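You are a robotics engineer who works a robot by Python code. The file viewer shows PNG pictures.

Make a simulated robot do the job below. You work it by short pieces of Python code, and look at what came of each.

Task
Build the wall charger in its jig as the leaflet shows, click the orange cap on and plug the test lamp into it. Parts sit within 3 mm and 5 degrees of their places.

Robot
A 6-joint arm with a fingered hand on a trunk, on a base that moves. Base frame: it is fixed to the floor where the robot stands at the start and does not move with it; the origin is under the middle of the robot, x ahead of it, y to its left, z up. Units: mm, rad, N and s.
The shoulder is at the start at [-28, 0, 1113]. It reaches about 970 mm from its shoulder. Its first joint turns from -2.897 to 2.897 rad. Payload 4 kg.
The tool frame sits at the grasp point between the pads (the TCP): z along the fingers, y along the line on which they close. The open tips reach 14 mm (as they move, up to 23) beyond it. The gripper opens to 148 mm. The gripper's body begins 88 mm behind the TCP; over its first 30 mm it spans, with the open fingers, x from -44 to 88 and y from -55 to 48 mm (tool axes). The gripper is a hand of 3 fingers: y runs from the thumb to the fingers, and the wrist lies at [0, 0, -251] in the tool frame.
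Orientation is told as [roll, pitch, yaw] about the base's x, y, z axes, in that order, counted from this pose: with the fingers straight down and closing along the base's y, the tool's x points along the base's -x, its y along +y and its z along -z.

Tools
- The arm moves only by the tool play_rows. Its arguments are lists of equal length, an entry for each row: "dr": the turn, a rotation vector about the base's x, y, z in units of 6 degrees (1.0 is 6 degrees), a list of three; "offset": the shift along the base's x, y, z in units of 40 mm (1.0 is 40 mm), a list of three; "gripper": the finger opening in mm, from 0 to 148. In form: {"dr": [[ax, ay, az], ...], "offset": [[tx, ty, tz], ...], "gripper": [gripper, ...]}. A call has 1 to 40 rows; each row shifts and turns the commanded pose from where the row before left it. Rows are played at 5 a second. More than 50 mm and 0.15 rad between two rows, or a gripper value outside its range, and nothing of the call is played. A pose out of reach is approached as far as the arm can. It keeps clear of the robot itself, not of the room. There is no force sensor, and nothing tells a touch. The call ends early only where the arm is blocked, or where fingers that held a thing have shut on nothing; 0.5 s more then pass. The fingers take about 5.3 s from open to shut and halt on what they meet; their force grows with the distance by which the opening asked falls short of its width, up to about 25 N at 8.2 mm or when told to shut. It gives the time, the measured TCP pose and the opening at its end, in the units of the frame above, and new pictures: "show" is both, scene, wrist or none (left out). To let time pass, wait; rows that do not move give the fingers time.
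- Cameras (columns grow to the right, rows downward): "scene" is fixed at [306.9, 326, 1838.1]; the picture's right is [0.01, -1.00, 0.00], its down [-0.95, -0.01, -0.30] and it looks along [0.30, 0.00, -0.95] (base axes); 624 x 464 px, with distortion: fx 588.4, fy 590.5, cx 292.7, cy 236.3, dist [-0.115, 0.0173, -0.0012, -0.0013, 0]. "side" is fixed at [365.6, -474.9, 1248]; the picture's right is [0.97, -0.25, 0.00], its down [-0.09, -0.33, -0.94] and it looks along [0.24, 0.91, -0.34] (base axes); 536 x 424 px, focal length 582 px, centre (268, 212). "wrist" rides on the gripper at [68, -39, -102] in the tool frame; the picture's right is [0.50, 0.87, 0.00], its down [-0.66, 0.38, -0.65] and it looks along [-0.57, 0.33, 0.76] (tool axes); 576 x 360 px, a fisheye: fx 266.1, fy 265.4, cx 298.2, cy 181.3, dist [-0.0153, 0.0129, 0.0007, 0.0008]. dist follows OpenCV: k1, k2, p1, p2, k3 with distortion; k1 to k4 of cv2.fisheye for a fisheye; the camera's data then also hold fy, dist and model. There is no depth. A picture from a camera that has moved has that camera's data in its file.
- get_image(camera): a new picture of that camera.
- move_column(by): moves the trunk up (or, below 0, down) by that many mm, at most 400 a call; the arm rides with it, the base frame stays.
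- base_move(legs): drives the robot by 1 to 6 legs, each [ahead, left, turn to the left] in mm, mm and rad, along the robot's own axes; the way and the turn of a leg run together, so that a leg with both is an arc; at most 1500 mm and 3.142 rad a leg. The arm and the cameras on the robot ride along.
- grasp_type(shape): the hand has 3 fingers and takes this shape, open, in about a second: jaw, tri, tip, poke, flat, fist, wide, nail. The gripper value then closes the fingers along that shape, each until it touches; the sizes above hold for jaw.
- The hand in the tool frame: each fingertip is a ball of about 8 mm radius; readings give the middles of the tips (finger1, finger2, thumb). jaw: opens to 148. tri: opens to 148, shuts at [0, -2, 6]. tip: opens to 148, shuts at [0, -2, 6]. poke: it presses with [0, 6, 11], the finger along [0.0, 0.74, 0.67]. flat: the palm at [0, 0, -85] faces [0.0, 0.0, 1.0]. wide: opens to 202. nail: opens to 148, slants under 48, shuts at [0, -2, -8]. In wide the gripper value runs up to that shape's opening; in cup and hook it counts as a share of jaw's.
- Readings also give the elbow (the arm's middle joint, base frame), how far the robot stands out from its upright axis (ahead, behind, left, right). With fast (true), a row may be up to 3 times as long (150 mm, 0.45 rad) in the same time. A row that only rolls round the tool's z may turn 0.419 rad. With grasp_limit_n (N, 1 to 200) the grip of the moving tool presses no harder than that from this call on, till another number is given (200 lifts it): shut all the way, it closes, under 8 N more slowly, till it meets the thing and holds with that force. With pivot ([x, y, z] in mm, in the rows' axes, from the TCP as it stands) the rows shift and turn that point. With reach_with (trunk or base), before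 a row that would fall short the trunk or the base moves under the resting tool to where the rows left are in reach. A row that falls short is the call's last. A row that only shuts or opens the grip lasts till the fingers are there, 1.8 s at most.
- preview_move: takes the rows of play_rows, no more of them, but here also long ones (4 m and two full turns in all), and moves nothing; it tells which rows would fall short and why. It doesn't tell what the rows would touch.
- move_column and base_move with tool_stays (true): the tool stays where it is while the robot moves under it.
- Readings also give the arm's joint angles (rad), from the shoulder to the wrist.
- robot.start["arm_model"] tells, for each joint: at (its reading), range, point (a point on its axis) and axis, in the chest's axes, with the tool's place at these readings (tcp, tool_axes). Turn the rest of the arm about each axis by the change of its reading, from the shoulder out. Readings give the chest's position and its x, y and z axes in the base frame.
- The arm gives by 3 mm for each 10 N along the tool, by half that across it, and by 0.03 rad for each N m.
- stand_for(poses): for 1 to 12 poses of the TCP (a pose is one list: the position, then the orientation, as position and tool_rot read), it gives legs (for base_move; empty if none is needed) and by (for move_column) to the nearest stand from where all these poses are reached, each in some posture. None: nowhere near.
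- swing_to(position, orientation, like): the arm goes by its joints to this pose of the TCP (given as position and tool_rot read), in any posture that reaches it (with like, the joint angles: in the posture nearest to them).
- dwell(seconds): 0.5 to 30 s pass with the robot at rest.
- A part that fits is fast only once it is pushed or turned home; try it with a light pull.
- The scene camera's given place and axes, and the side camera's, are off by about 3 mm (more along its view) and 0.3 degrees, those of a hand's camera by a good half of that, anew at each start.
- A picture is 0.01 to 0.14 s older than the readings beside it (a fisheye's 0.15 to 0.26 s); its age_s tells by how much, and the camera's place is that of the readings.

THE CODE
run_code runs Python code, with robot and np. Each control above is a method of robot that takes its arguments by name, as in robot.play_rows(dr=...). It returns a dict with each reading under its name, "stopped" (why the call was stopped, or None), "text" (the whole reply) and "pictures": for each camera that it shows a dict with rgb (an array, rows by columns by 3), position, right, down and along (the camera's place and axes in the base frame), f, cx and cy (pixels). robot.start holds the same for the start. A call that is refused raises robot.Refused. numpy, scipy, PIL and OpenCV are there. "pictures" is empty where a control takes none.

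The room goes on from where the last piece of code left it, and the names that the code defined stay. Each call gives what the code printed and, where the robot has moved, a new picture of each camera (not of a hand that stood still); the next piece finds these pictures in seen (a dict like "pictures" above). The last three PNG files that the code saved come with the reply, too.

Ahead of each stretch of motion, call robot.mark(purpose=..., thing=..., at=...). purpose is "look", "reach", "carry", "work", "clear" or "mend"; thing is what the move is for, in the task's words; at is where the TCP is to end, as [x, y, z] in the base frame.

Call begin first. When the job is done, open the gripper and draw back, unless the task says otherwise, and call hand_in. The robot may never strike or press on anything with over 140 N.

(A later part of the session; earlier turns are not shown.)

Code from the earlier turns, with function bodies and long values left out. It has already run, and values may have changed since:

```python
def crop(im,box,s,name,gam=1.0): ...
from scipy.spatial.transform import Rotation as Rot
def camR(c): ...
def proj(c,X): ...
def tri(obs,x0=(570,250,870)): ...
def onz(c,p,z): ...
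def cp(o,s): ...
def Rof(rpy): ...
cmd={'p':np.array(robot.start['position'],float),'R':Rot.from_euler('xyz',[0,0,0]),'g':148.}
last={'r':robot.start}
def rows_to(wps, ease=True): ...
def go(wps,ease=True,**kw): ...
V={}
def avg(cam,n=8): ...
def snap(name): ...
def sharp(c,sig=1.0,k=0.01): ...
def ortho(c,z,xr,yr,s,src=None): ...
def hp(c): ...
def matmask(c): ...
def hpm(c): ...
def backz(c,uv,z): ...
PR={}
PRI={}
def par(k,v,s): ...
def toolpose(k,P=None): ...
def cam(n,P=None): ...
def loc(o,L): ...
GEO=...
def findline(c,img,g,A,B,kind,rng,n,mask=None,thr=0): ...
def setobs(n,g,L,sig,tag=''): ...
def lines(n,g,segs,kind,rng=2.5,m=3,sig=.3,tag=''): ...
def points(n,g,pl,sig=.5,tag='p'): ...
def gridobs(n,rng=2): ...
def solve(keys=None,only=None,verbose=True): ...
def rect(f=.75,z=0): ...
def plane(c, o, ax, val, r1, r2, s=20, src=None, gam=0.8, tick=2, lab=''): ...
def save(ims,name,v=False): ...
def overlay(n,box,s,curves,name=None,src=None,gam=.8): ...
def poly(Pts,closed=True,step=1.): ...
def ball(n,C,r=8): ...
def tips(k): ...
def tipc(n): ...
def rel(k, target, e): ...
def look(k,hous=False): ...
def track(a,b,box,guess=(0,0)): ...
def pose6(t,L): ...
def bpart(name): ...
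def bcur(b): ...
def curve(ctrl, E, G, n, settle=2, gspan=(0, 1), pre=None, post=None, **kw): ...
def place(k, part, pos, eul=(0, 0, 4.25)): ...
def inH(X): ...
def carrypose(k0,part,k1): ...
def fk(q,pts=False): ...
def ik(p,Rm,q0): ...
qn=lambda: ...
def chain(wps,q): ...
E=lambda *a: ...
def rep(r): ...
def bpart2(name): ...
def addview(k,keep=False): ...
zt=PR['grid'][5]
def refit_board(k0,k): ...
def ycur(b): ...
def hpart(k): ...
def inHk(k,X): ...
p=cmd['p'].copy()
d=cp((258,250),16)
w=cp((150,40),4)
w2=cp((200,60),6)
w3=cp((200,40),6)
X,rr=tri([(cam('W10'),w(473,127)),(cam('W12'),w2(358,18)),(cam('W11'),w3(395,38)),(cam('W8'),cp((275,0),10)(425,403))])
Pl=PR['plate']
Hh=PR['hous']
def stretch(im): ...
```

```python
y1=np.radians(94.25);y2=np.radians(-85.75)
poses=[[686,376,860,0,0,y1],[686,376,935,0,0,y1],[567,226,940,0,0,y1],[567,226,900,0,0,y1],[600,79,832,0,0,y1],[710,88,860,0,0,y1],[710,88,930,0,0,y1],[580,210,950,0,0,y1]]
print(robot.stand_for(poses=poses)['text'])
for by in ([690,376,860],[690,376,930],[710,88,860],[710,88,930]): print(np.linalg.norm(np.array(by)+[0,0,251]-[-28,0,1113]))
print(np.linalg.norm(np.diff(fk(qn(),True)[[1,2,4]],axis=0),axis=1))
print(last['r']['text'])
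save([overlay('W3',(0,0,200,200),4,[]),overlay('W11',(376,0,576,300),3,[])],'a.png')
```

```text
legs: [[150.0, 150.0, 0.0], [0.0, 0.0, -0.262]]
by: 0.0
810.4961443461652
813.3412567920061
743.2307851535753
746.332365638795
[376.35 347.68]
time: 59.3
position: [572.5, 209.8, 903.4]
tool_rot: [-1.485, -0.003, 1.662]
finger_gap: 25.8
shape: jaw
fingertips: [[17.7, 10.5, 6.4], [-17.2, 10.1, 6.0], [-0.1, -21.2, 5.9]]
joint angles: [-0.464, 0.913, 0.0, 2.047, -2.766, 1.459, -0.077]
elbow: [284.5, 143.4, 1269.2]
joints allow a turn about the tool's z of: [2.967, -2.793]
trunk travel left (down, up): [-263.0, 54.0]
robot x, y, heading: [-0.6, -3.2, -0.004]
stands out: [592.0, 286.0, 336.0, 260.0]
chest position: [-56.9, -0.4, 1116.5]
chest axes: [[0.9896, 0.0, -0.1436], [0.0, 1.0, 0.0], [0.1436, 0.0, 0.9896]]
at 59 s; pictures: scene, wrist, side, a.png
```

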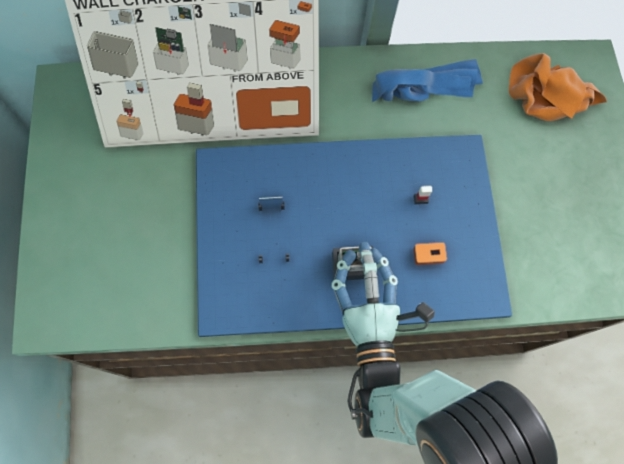

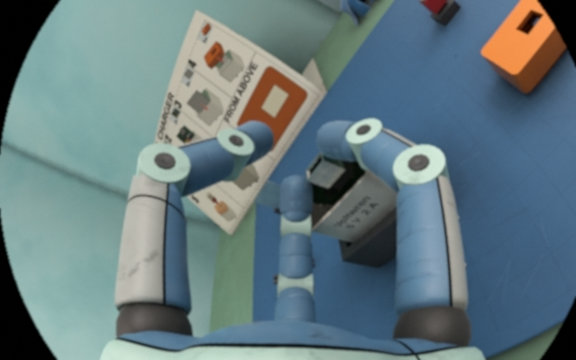

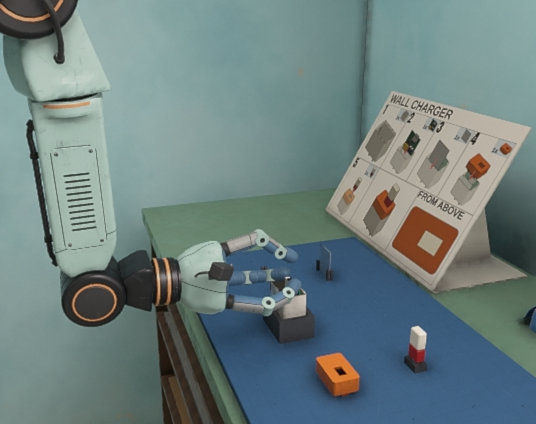

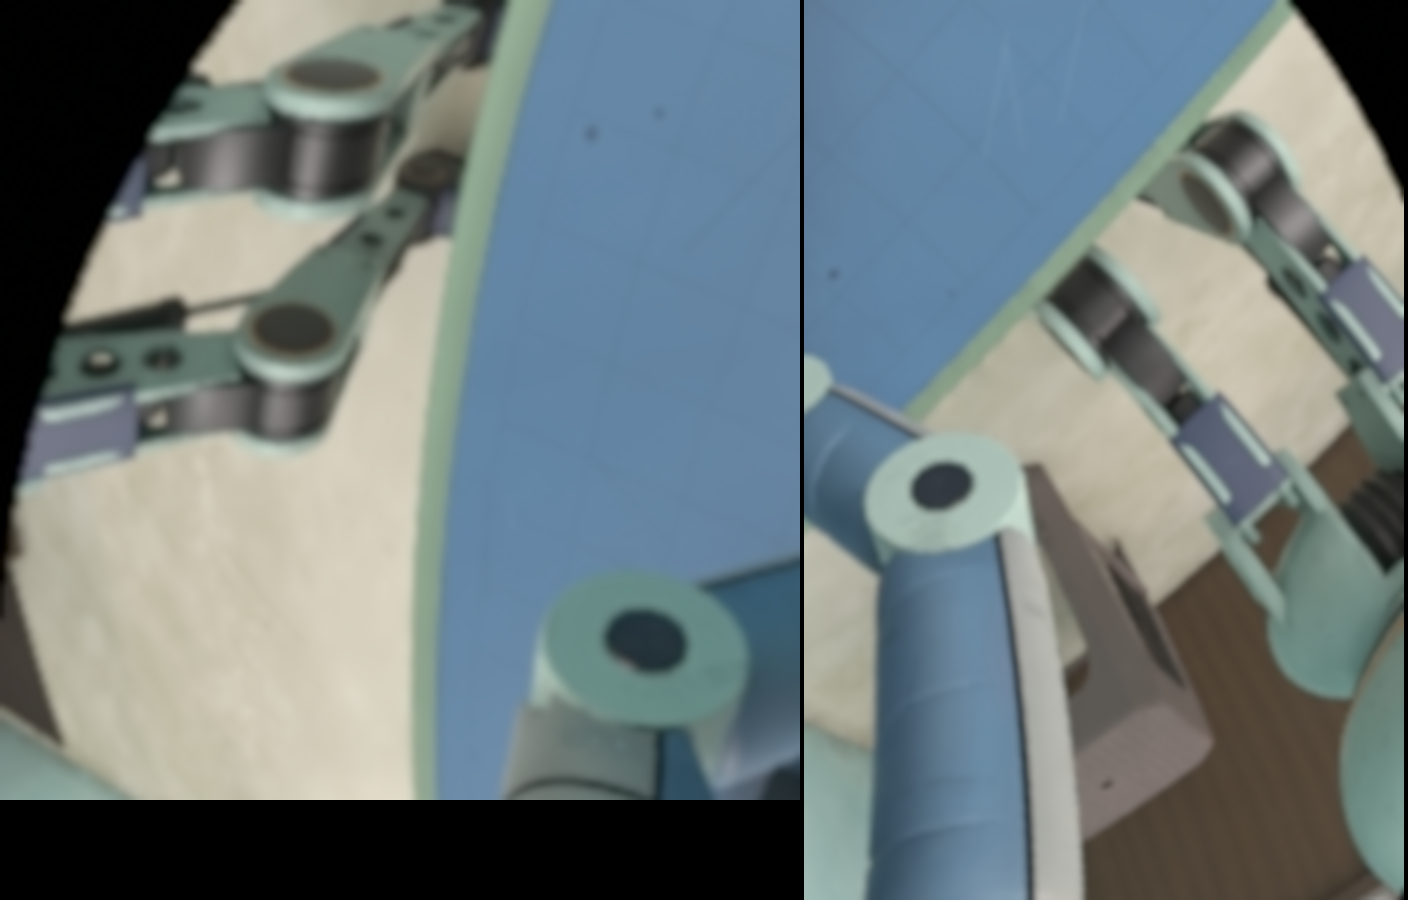

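```python
print('left knee',tri([(cam('W3'),(73,96)),(cam('W11'),(376+283/3,101)),(cam('W1'),(98,50))],(50,100,450)))
print('left toe',backz(cam('W1'),(153,22),30))
print('bench edge',backz(cam('S0'),[(200,346),(600,319)],zt-2),'foot of bench',backz(cam('S0'),[(130,378),(400,364)],0))
print('stool',backz(cam('W8'),[(316,209),(375,189)],0))
```

```text
left knee (array([248.2 ,  82.46, 591.84]), array([ -0.96,   1.93,  29.09, -12.22,  15.65, -28.92]))
left toe [[ 81.72 -84.27  30.  ]]
bench edge [[ 431.94  486.64  808.35]
 [ 485.63 -237.47  808.35]] foot of bench [[423.57 825.99   0.  ]
 [480.86  -9.62   0.  ]]
stool [[-423.46  606.82    0.  ]
 [-408.15  262.27    0.  ]]
at 59 s; pictures: none, as the robot has not moved
```

```python
print('knee',tri([(cam('W3'),(73,96)),(cam('W11'),(376+283/3,101))],(50,100,450)),tri([(cam('W3'),(82,32)),(cam('W11'),(376+425/3,60)),(cam('W1'),(98,47))],(50,-100,450)))
p=np.array([556,360,925.]);ctrl=[cmd['p']+[0,0,70],p+[0,-40,30],p]
curve(ctrl,E(0,0,94.25),26,26,preview=True)
robot.mark(purpose='clear',thing='circuit board',at=p.tolist())
r=curve(ctrl,E(0,0,94.25),26,26,settle=0)
assert r['stopped'] is None and np.linalg.norm(np.array(r['position'])-p)<5
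robot.mark(purpose='reach',thing='metal plate',at=[688,376,858])
r=robot.base_move(legs=[[130,15,0]]);last['r']=r;print(r['text'])
```

```text
knee (array([313.14, 149.97, 651.97]), array([ 7.13, -0.43,  4.6 ,  3.51])) (array([-2233.41, -1614.25, -2576.28]), array([ -0.44,   7.2 ,  -6.27,  -9.93, -12.07, -12.04]))
every row is in reach
fingertips at the last pose, as now bent (base frame): [[547.0, 342.0, 919.0], [543.0, 378.0, 919.0], [576.0, 362.0, 919.0]]
t 65.0 stopped None pos [554.9, 361.7, 925.0] cmd [556. 360. 925.] rot [-0.46  0.11 94.42] gap 25.8 tips [[17.7, 10.5, 6.4], [-17.2, 10.1, 6.0], [-0.1, -21.2, 5.9]] q [-0.569, 0.951, 0.0, 0.848, -0.091, 1.215, -2.621]
time: 66.6
position: [682.6, 377.3, 924.1]
tool_rot: [0.0, 0.004, 1.646]
finger_gap: 25.8
shape: jaw
fingertips: [[17.7, 10.5, 6.4], [-17.2, 10.1, 6.0], [-0.1, -21.2, 5.9]]
joint angles: [-0.567, 0.956, 0.0, 0.834, -0.086, 1.23, -2.627]
elbow: [400.7, 190.1, 1256.8]
trunk travel left (down, up): [-263.0, 53.0]
robot x, y, heading: [127.1, 18.6, -0.007]
stands out: [621.0, 285.0, 419.0, 260.0]
chest position: [70.1, 15.7, 1117.6]
chest axes: [[0.9896, -0.0001, -0.1442], [0.0001, 1.0, -0.0002], [0.1442, 0.0001, 0.9896]]
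at 67 s; pictures: scene, wrist, side
```

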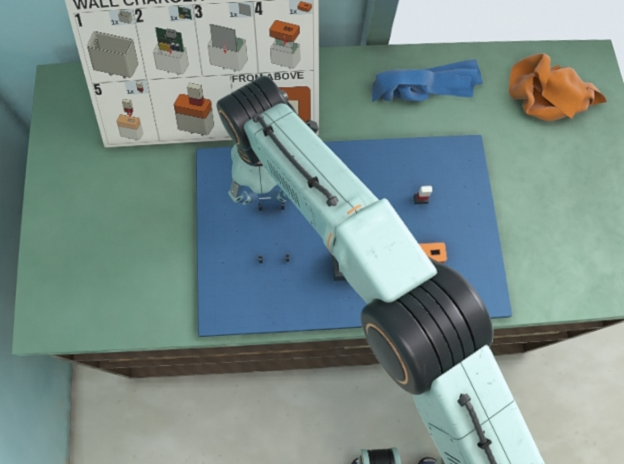

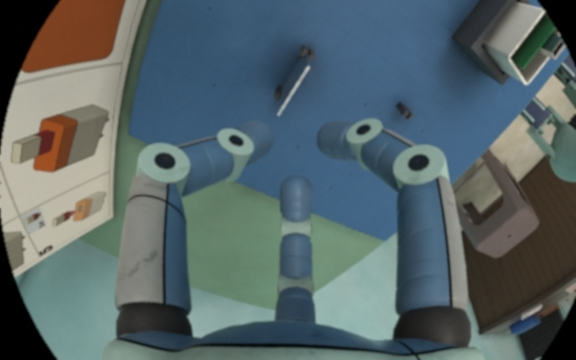

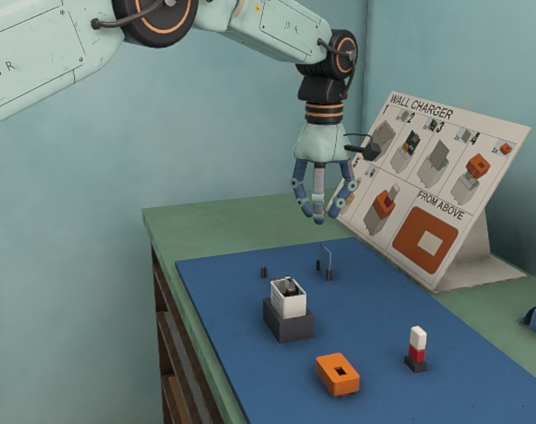

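```python
r=last['r'];CH=np.array(r['chest axes']).T;CP=np.array(r['chest position'])
print(fk(qn())[0])
cmd.update(p=np.array(r['position']),R=Rot.from_euler('xyz',r['tool_rot']))
look('22');print(PRI['T22'][0])
lines('W22','plate',[((0,.9,0),(0,-.9,0))],'+',3);lines('W7','plate',[((0,.9,0),(0,-.9,0))],'+',3)
Pl=PR['plate']
save([plane(cam('W22'),Pl,'z',0,(-12,14),(-28,28),16,sharp(V['22']['W']),.7),overlay('D22',(262,268,318,325),15,[])],'a.png')
overlay('W22',(0,90,130,240),7,[],'b.png',sharp(V['22']['W']),.7)
overlay('W22',(440,0,576,100),8,[],'c.png',None,.7);
```

```text
[683.7  376.69 925.89]
T22 [680.51 377.16 925.77  -0.03   0.09  94.38] +- [0.14 0.16 0.11 0.06 0.07 0.03]
{'W22/grid/': (138, 0.22)}
fit-cmd [-2.09 -0.14  1.67 -0.03 -0.14  0.07]
[683.07 376.9  924.85  -0.03   0.16  94.34]
at 67 s; pictures: a.png, b.png, c.png
```

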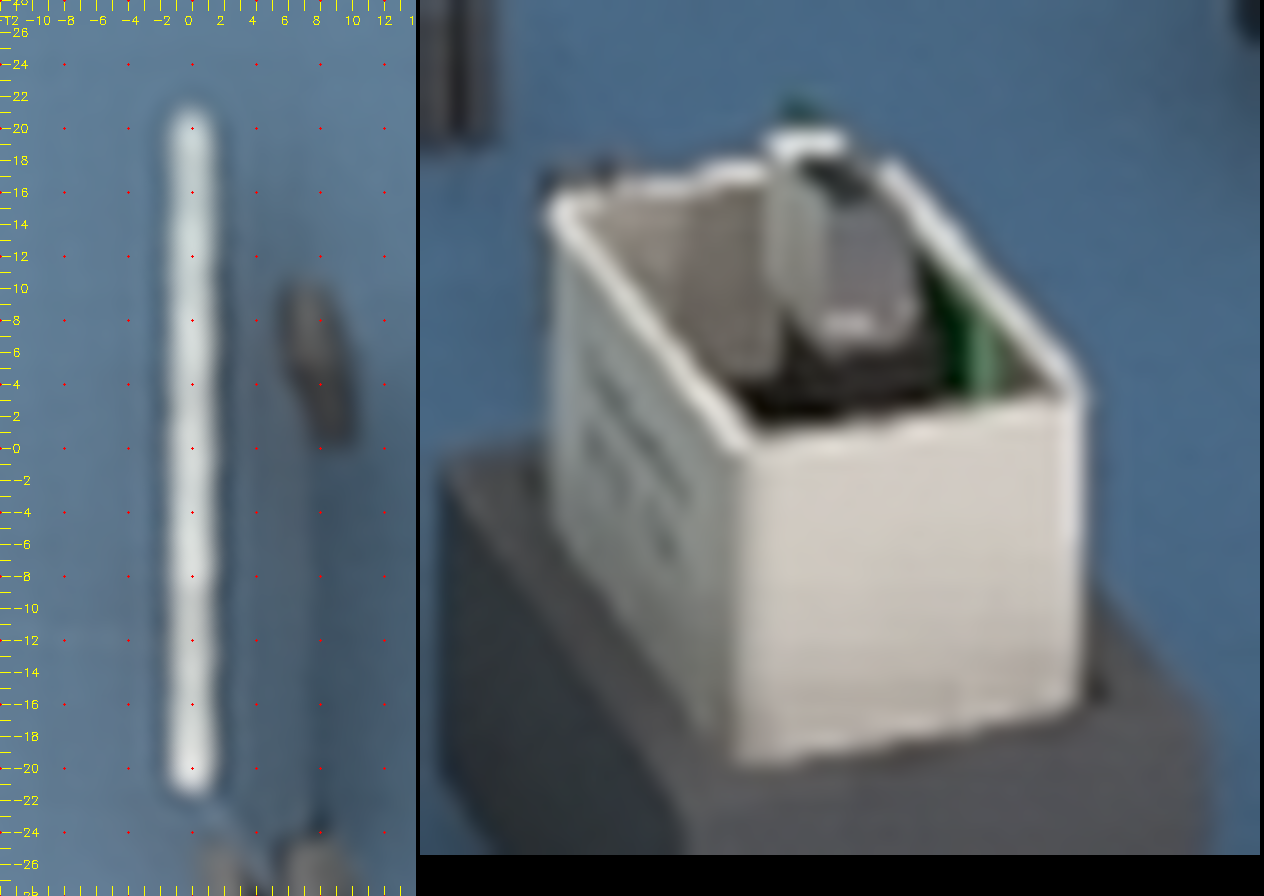

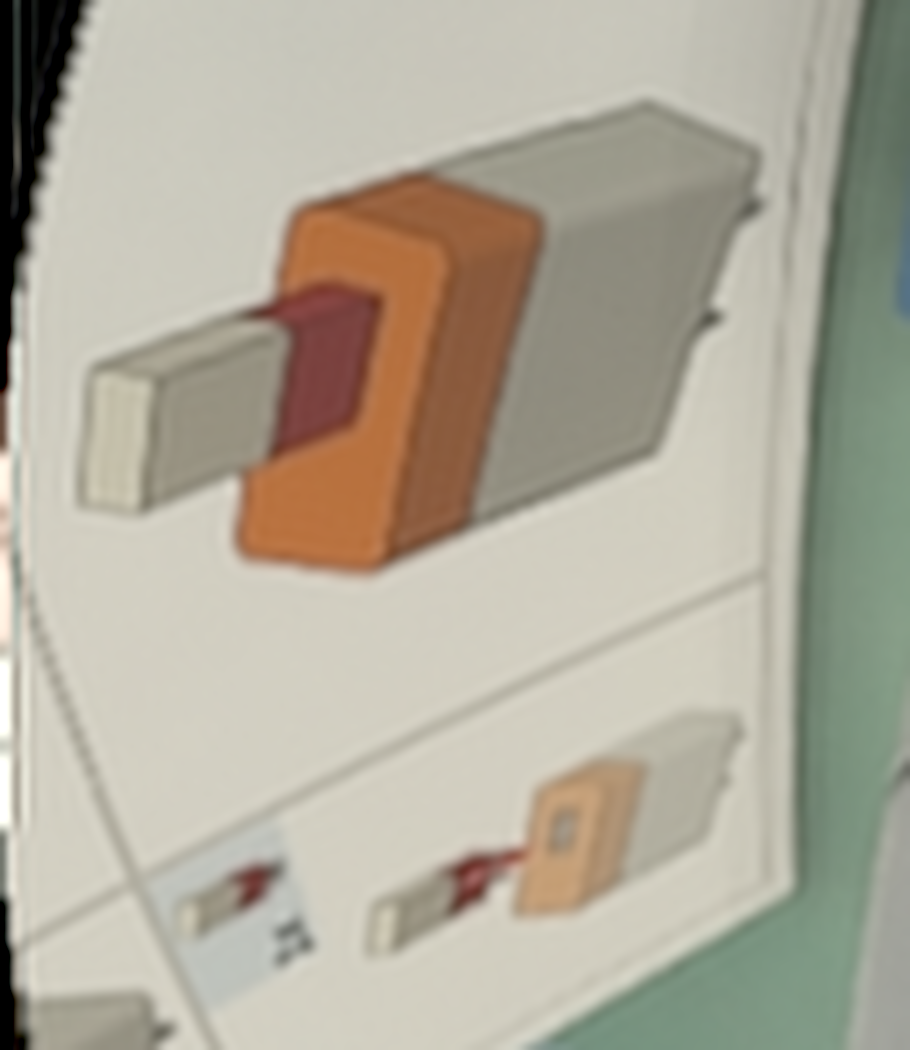

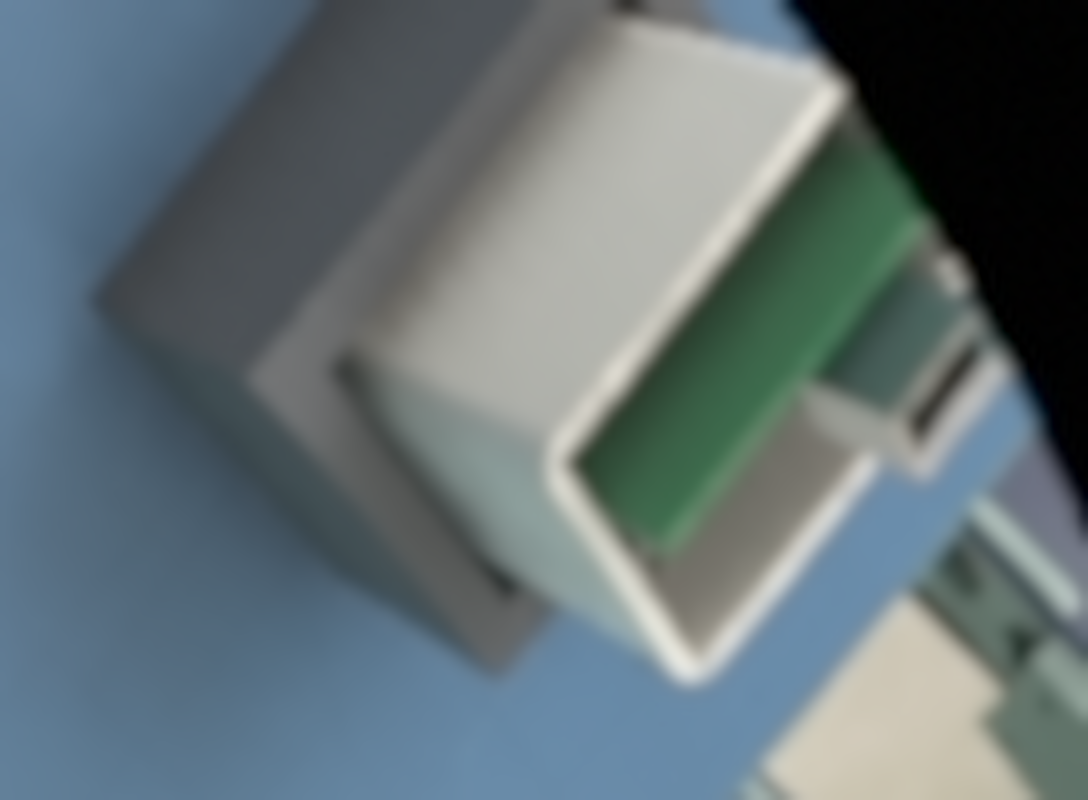

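```python
tg=loc(PR['plate'],[-3.0,8.0,-2.7])[0];p,e=rel('22',tg,(0,0,94.25));print(tg,p,e)
robot.mark(purpose='reach',thing='metal plate',at=tg.tolist())
r=curve([p+[0,0,45],p+[0,0,22],p],e,None,10)
look('23');print(PR['T23'][:3]-tg)
pc=[(poly(GEO['plate'](PR,np.array([[0,1,0],[0,-1,0.]]))),(255,255,0))]
overlay('W23',(220,70,380,220),7,tipc('W23')+pc,'a.png',sharp(V['23']['W']),.7);overlay('D23',(290,215,360,290),13,tipc('D23'),'b.png');
```

```text
[686.22 375.43 857.73] [688.31 375.57 856.06] [ 0.03  0.14 94.18]
t 69.0 stopped None pos [688.0, 375.8, 856.5] cmd [688.31 375.57 856.06] rot [-0.11  0.23 94.31] gap 25.8 tips [[17.7, 10.5, 6.4], [-17.2, 10.1, 6.0], [-0.1, -21.2, 5.9]] q [-0.553, 1.059, 0.0, 0.826, -0.087, 1.134, -2.632]
T23 [688.77 375.56 856.25  -0.03   0.12  94.36] +- [0.05 0.06 0.07 0.04 0.04 0.02]
{'W23/grid/': (138, 0.21)}
fit-cmd [ 0.46 -0.01  0.19 -0.06 -0.02  0.19]
[ 2.55  0.13 -1.48]
at 69 s; pictures: scene, wrist, side, a.png, b.png
```

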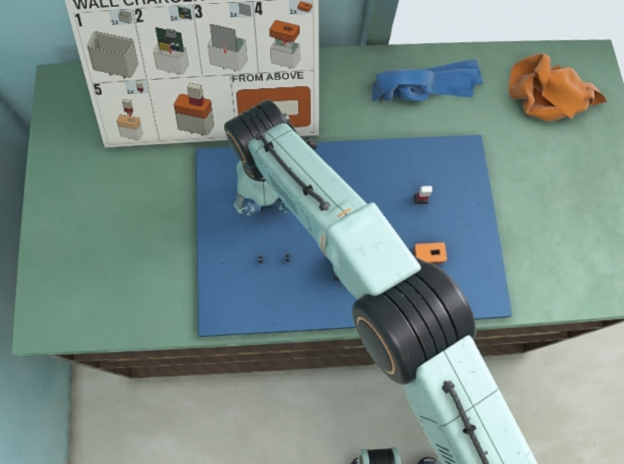

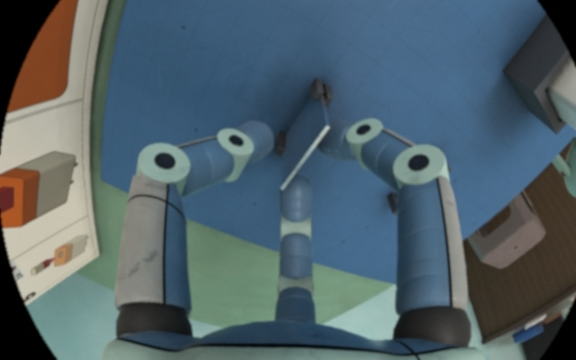

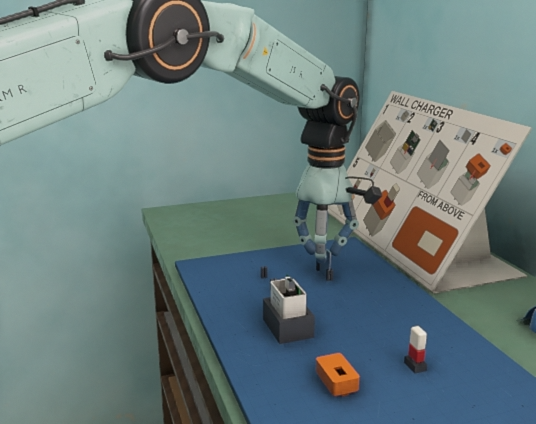

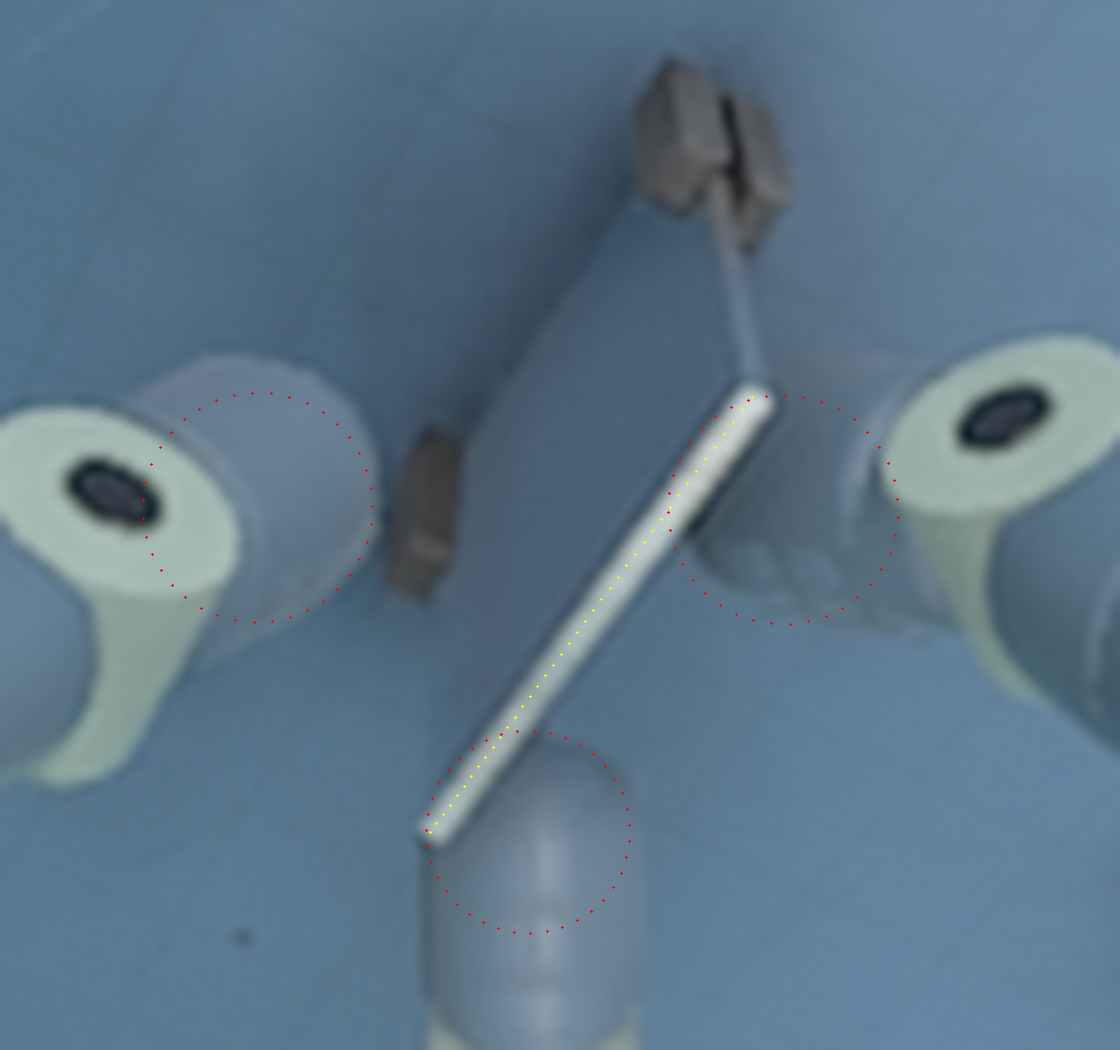

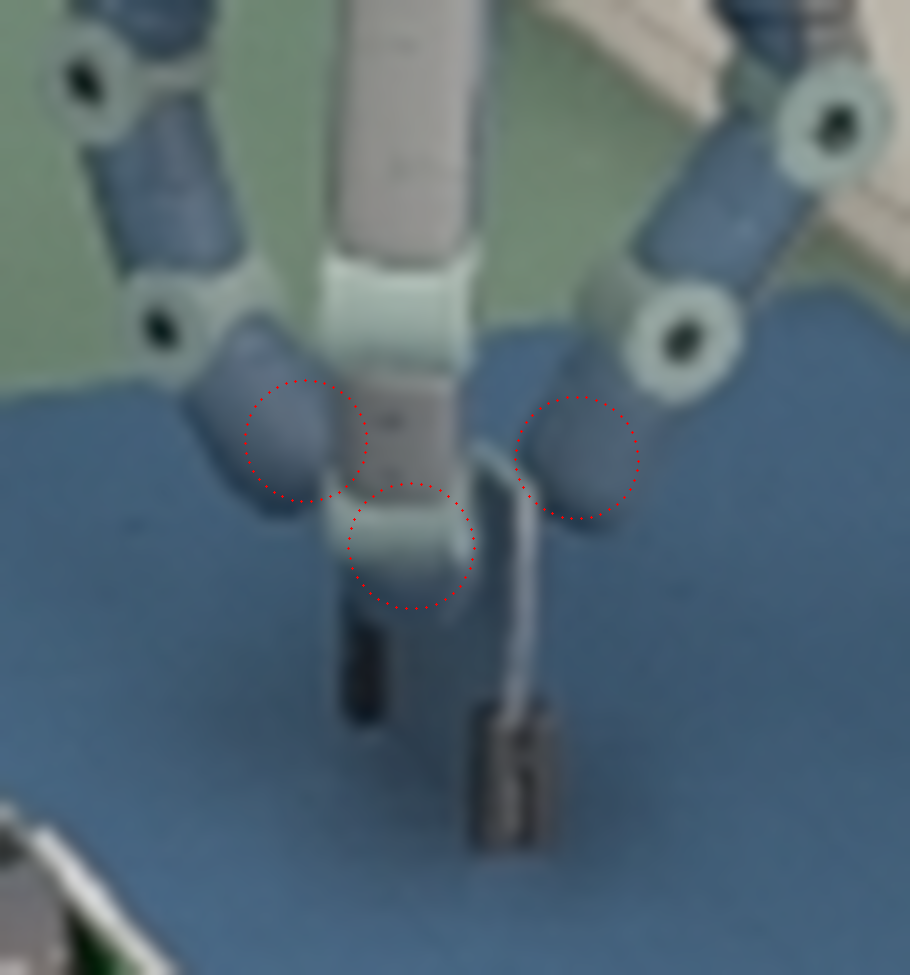

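```python
p=cmd['p']+[-3.1,-0.3,1.0]
r=go([(p,None,14,3),(p,None,14,1),(p,None,0,1),(p,None,0,3)],ease=False,grasp_limit_n=8)
look('24');print(PR['T24'][:3]-tg)
overlay('W24',(220,70,380,220),7,tipc('W24')+pc,'a.png',sharp(V['24']['W']),.7);overlay('D24',(290,215,360,290),13,tipc('D24'),'b.png');
```

```text
t 71.6 stopped None pos [684.6, 374.2, 858.9] cmd [685.21 375.27 857.06] rot [-0.11  0.11 94.31] gap 1.1 tips [[6.2, 3.9, 5.4], [-6.1, 4.4, 5.9], [0.3, -8.7, 6.3]] q [-0.555, 1.047, 0.0, 0.846, -0.087, 1.126, -2.63]
T24 [686.11 375.48 857.21  -0.07   0.13  94.36] +- [0.05 0.06 0.06 0.03 0.04 0.02]
{'W24/grid/': (145, 0.22)}
fit-cmd [ 0.9   0.2   0.15 -0.1  -0.01  0.18]
[-0.11  0.05 -0.52]
at 72 s; pictures: scene, wrist, side, a.png, b.png
```

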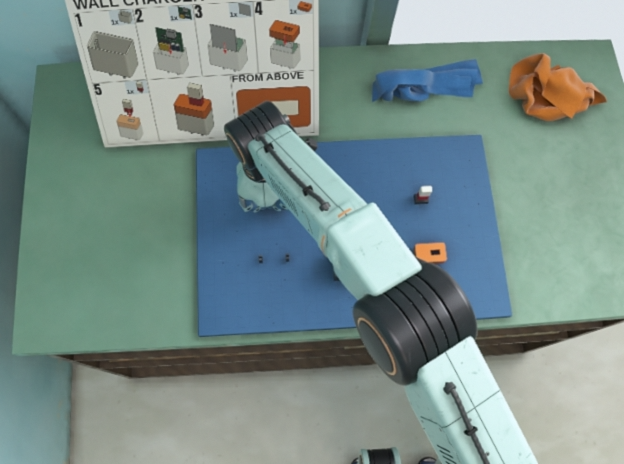

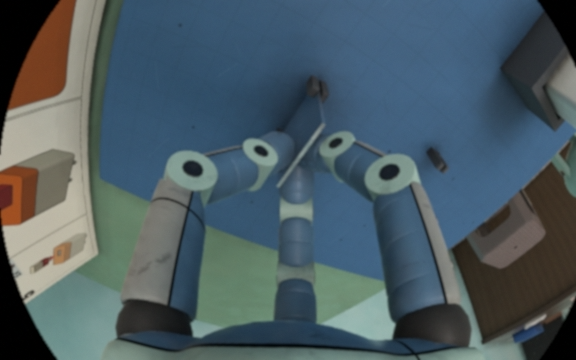

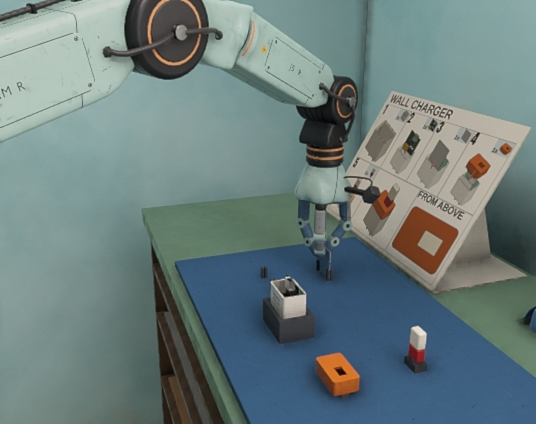

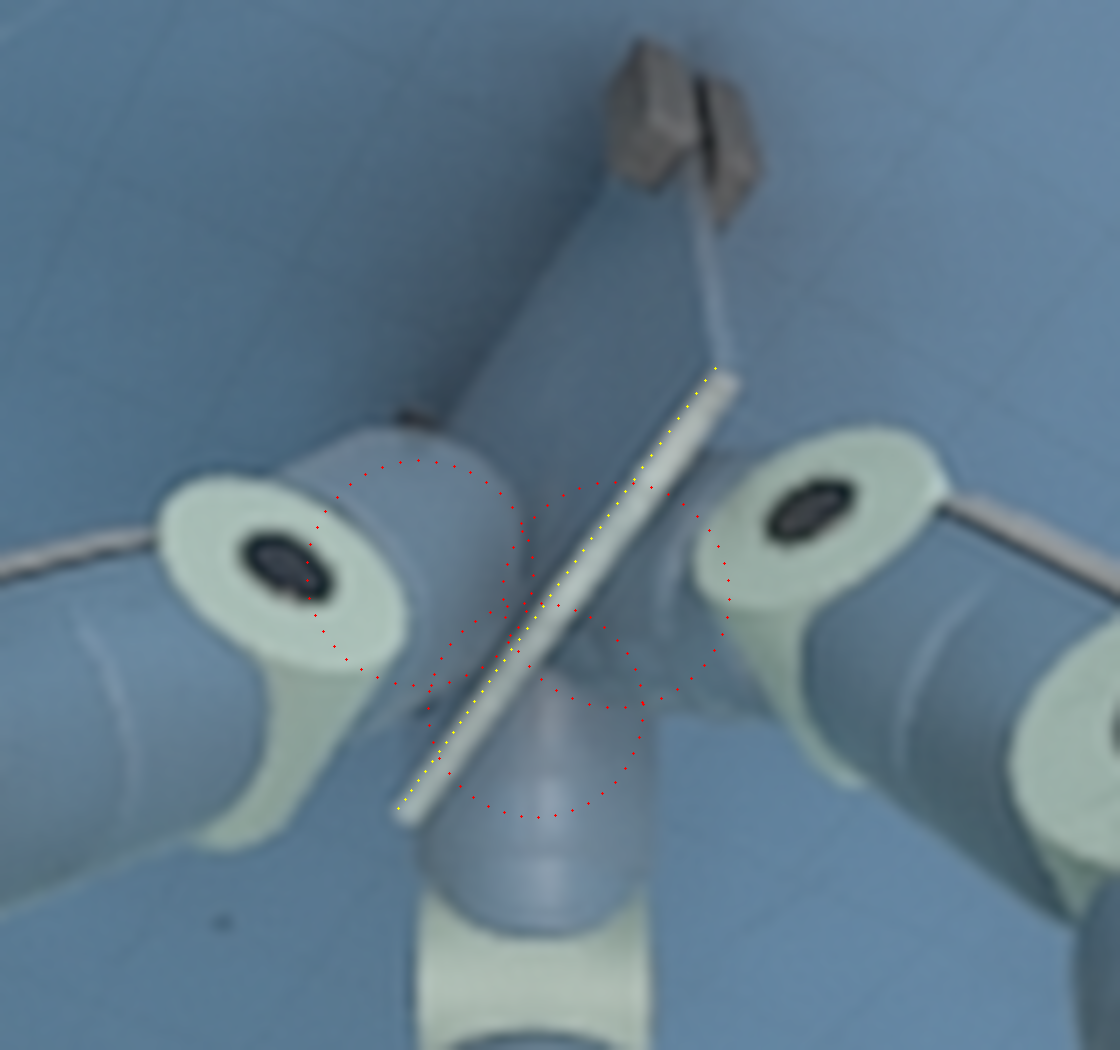

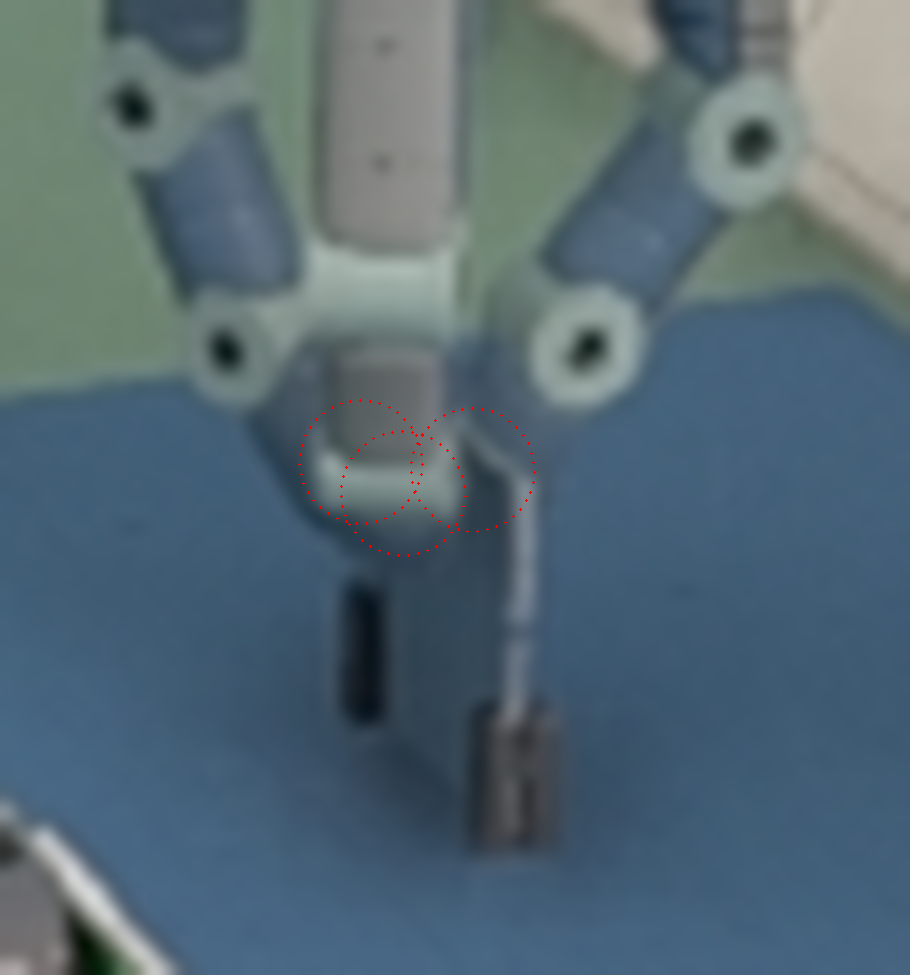

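```python
robot.mark(purpose='carry',thing='metal plate',at=[566,225,898])
r=curve([cmd['p']+[0,0,14]],None,None,5,settle=2)
look('25')
print(track(V['24']['W'],V['25']['W'],(314,117,330,134)),track(V['24']['W'],V['25']['W'],(272,175,288,192)))
overlay('W25',(220,70,380,220),7,[],'a.png',sharp(V['25']['W']),.7);overlay('D25',(290,205,360,290),12,[],'b.png');
```

```text
t 73.1 stopped None pos [685.3, 373.5, 871.9] cmd [685.21 375.27 871.06] rot [-0.11  0.11 94.31] gap 1.1 tips [[6.2, 3.9, 5.4], [-6.1, 4.4, 5.9], [0.3, -8.7, 6.3]] q [-0.557, 1.025, 0.0, 0.853, -0.087, 1.141, -2.63]
T25 [685.65 374.41 871.07  -0.08   0.11  94.36] +- [0.07 0.07 0.07 0.04 0.05 0.03]
{'W25/grid/': (136, 0.2)}
fit-cmd [ 0.44 -0.87  0.01 -0.11 -0.03  0.18]
[0.28 0.3  0.94] [ 0.37 -0.18  0.97]
at 73 s; pictures: scene, wrist, side, a.png, b.png
```

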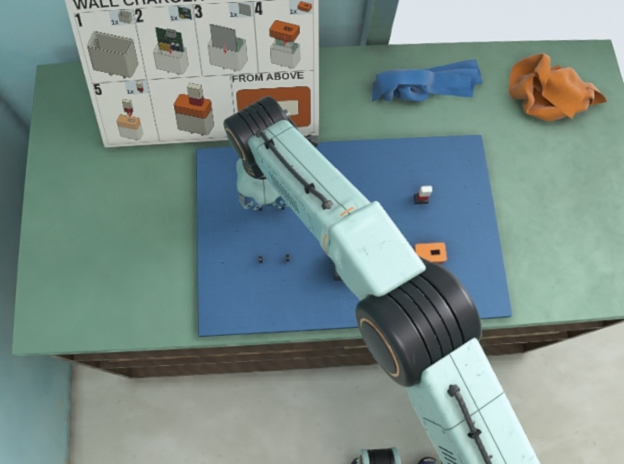

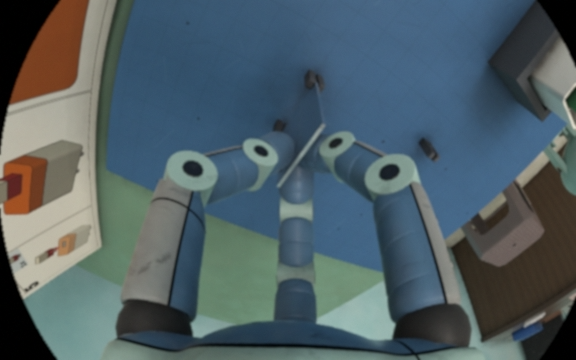

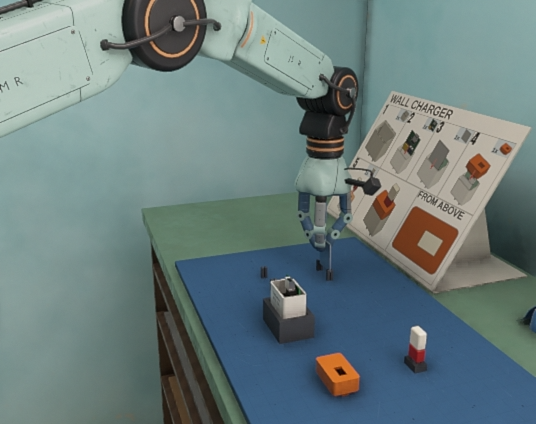

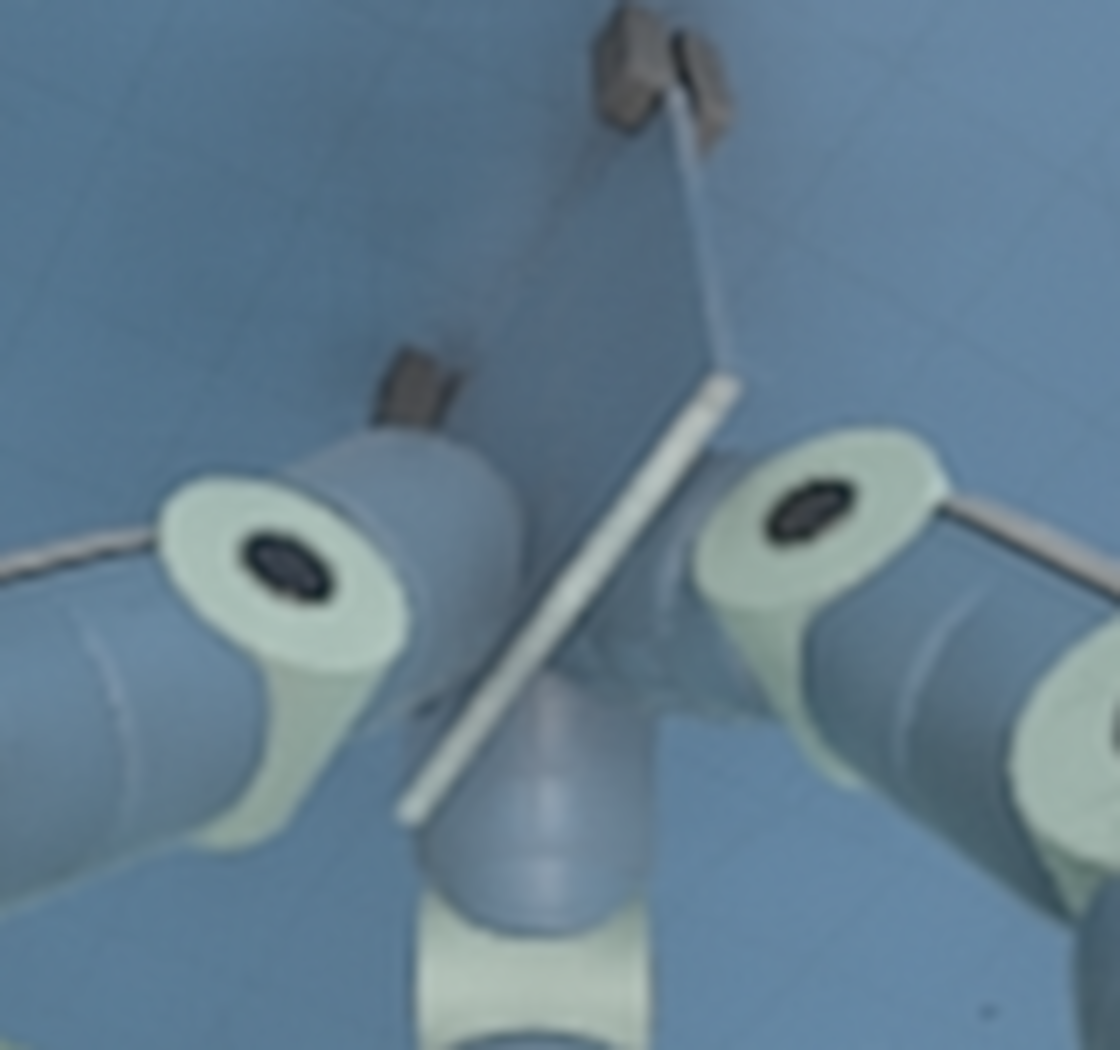

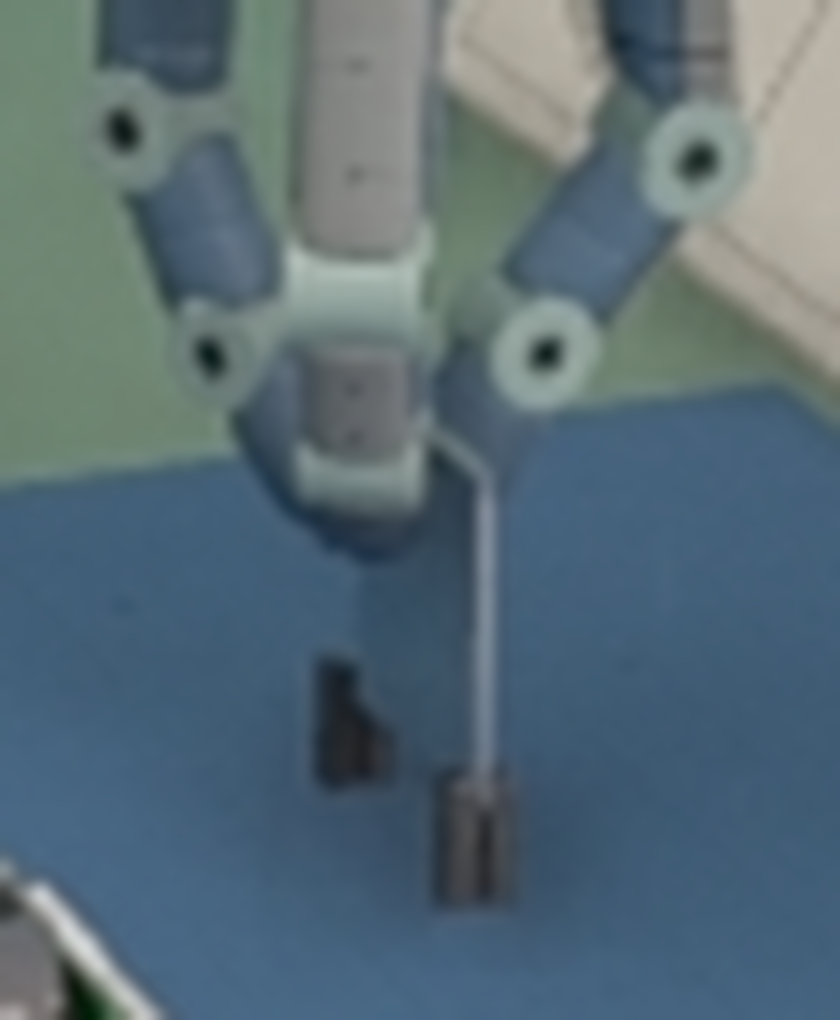

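```python
tg=loc(PR['hous'],[-13,8,54])[0];p,e=rel('25',tg,(0,0,94.25));print(p)
ctrl=[cmd['p']+[0,0,55],cmd['p']+[-20,0,90],p+[-8,55,35],p+[0,0,25],p]
Pts=curve(ctrl,e,None,22,preview=True);print(inH(Pts+[3,-8,-47])[8:])
r=curve(ctrl,e,None,22,settle=3)
look('26')
overlay('W26',(230,20,380,200),6,[],'a.png',sharp(V['26']['W']),.7);overlay('D26',(262,230,318,320),13,[],'b.png');overlay('S26',(320,225,395,295),12,[],'c.png');
```

```text
[566.08 226.01 928.45]
every row is in reach
fingertips at the last pose, as now bent (base frame): [[562.0, 219.0, 924.0], [561.0, 231.0, 923.0], [575.0, 226.0, 923.0]]
[[ 90.68 125.84  11.97]
 [ 77.43 116.02  19.77]
 [ 62.27 103.43  25.79]
 [ 46.33  88.63  29.86]
 [ 30.94  72.52  31.97]
 [ 17.33  56.25  32.24]
 [  6.37  41.01  30.92]
 [ -1.56  27.77  28.34]
 [ -6.62  17.22  24.86]
 [ -9.36   9.6   20.86]
 [-10.55   4.72  16.76]
 [-10.91   2.09  12.95]
 [-10.97   1.     9.82]
 [-10.96   0.72   7.74]
 [-10.96   0.7    6.99]]
t 78.2 stopped None pos [567.0, 226.2, 929.5] cmd [566.08 226.01 928.45] rot [ 0.4   0.   94.25] gap 1.1 tips [[6.2, 3.9, 5.4], [-6.1, 4.4, 5.9], [0.3, -8.7, 6.3]] q [-0.435, 0.471, 0.0, 1.761, -0.084, 0.785, -2.728]
T26 [566.24 225.28 929.86   0.25   0.02  94.35] +- [0.14 0.1  0.11 0.05 0.04 0.02]
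{'W26/grid/': (175, 0.22)}
fit-cmd [ 0.16 -0.74  1.42  0.14 -0.01  0.28]
at 78 s; pictures: scene, wrist, side, a.png, b.png, c.png
```

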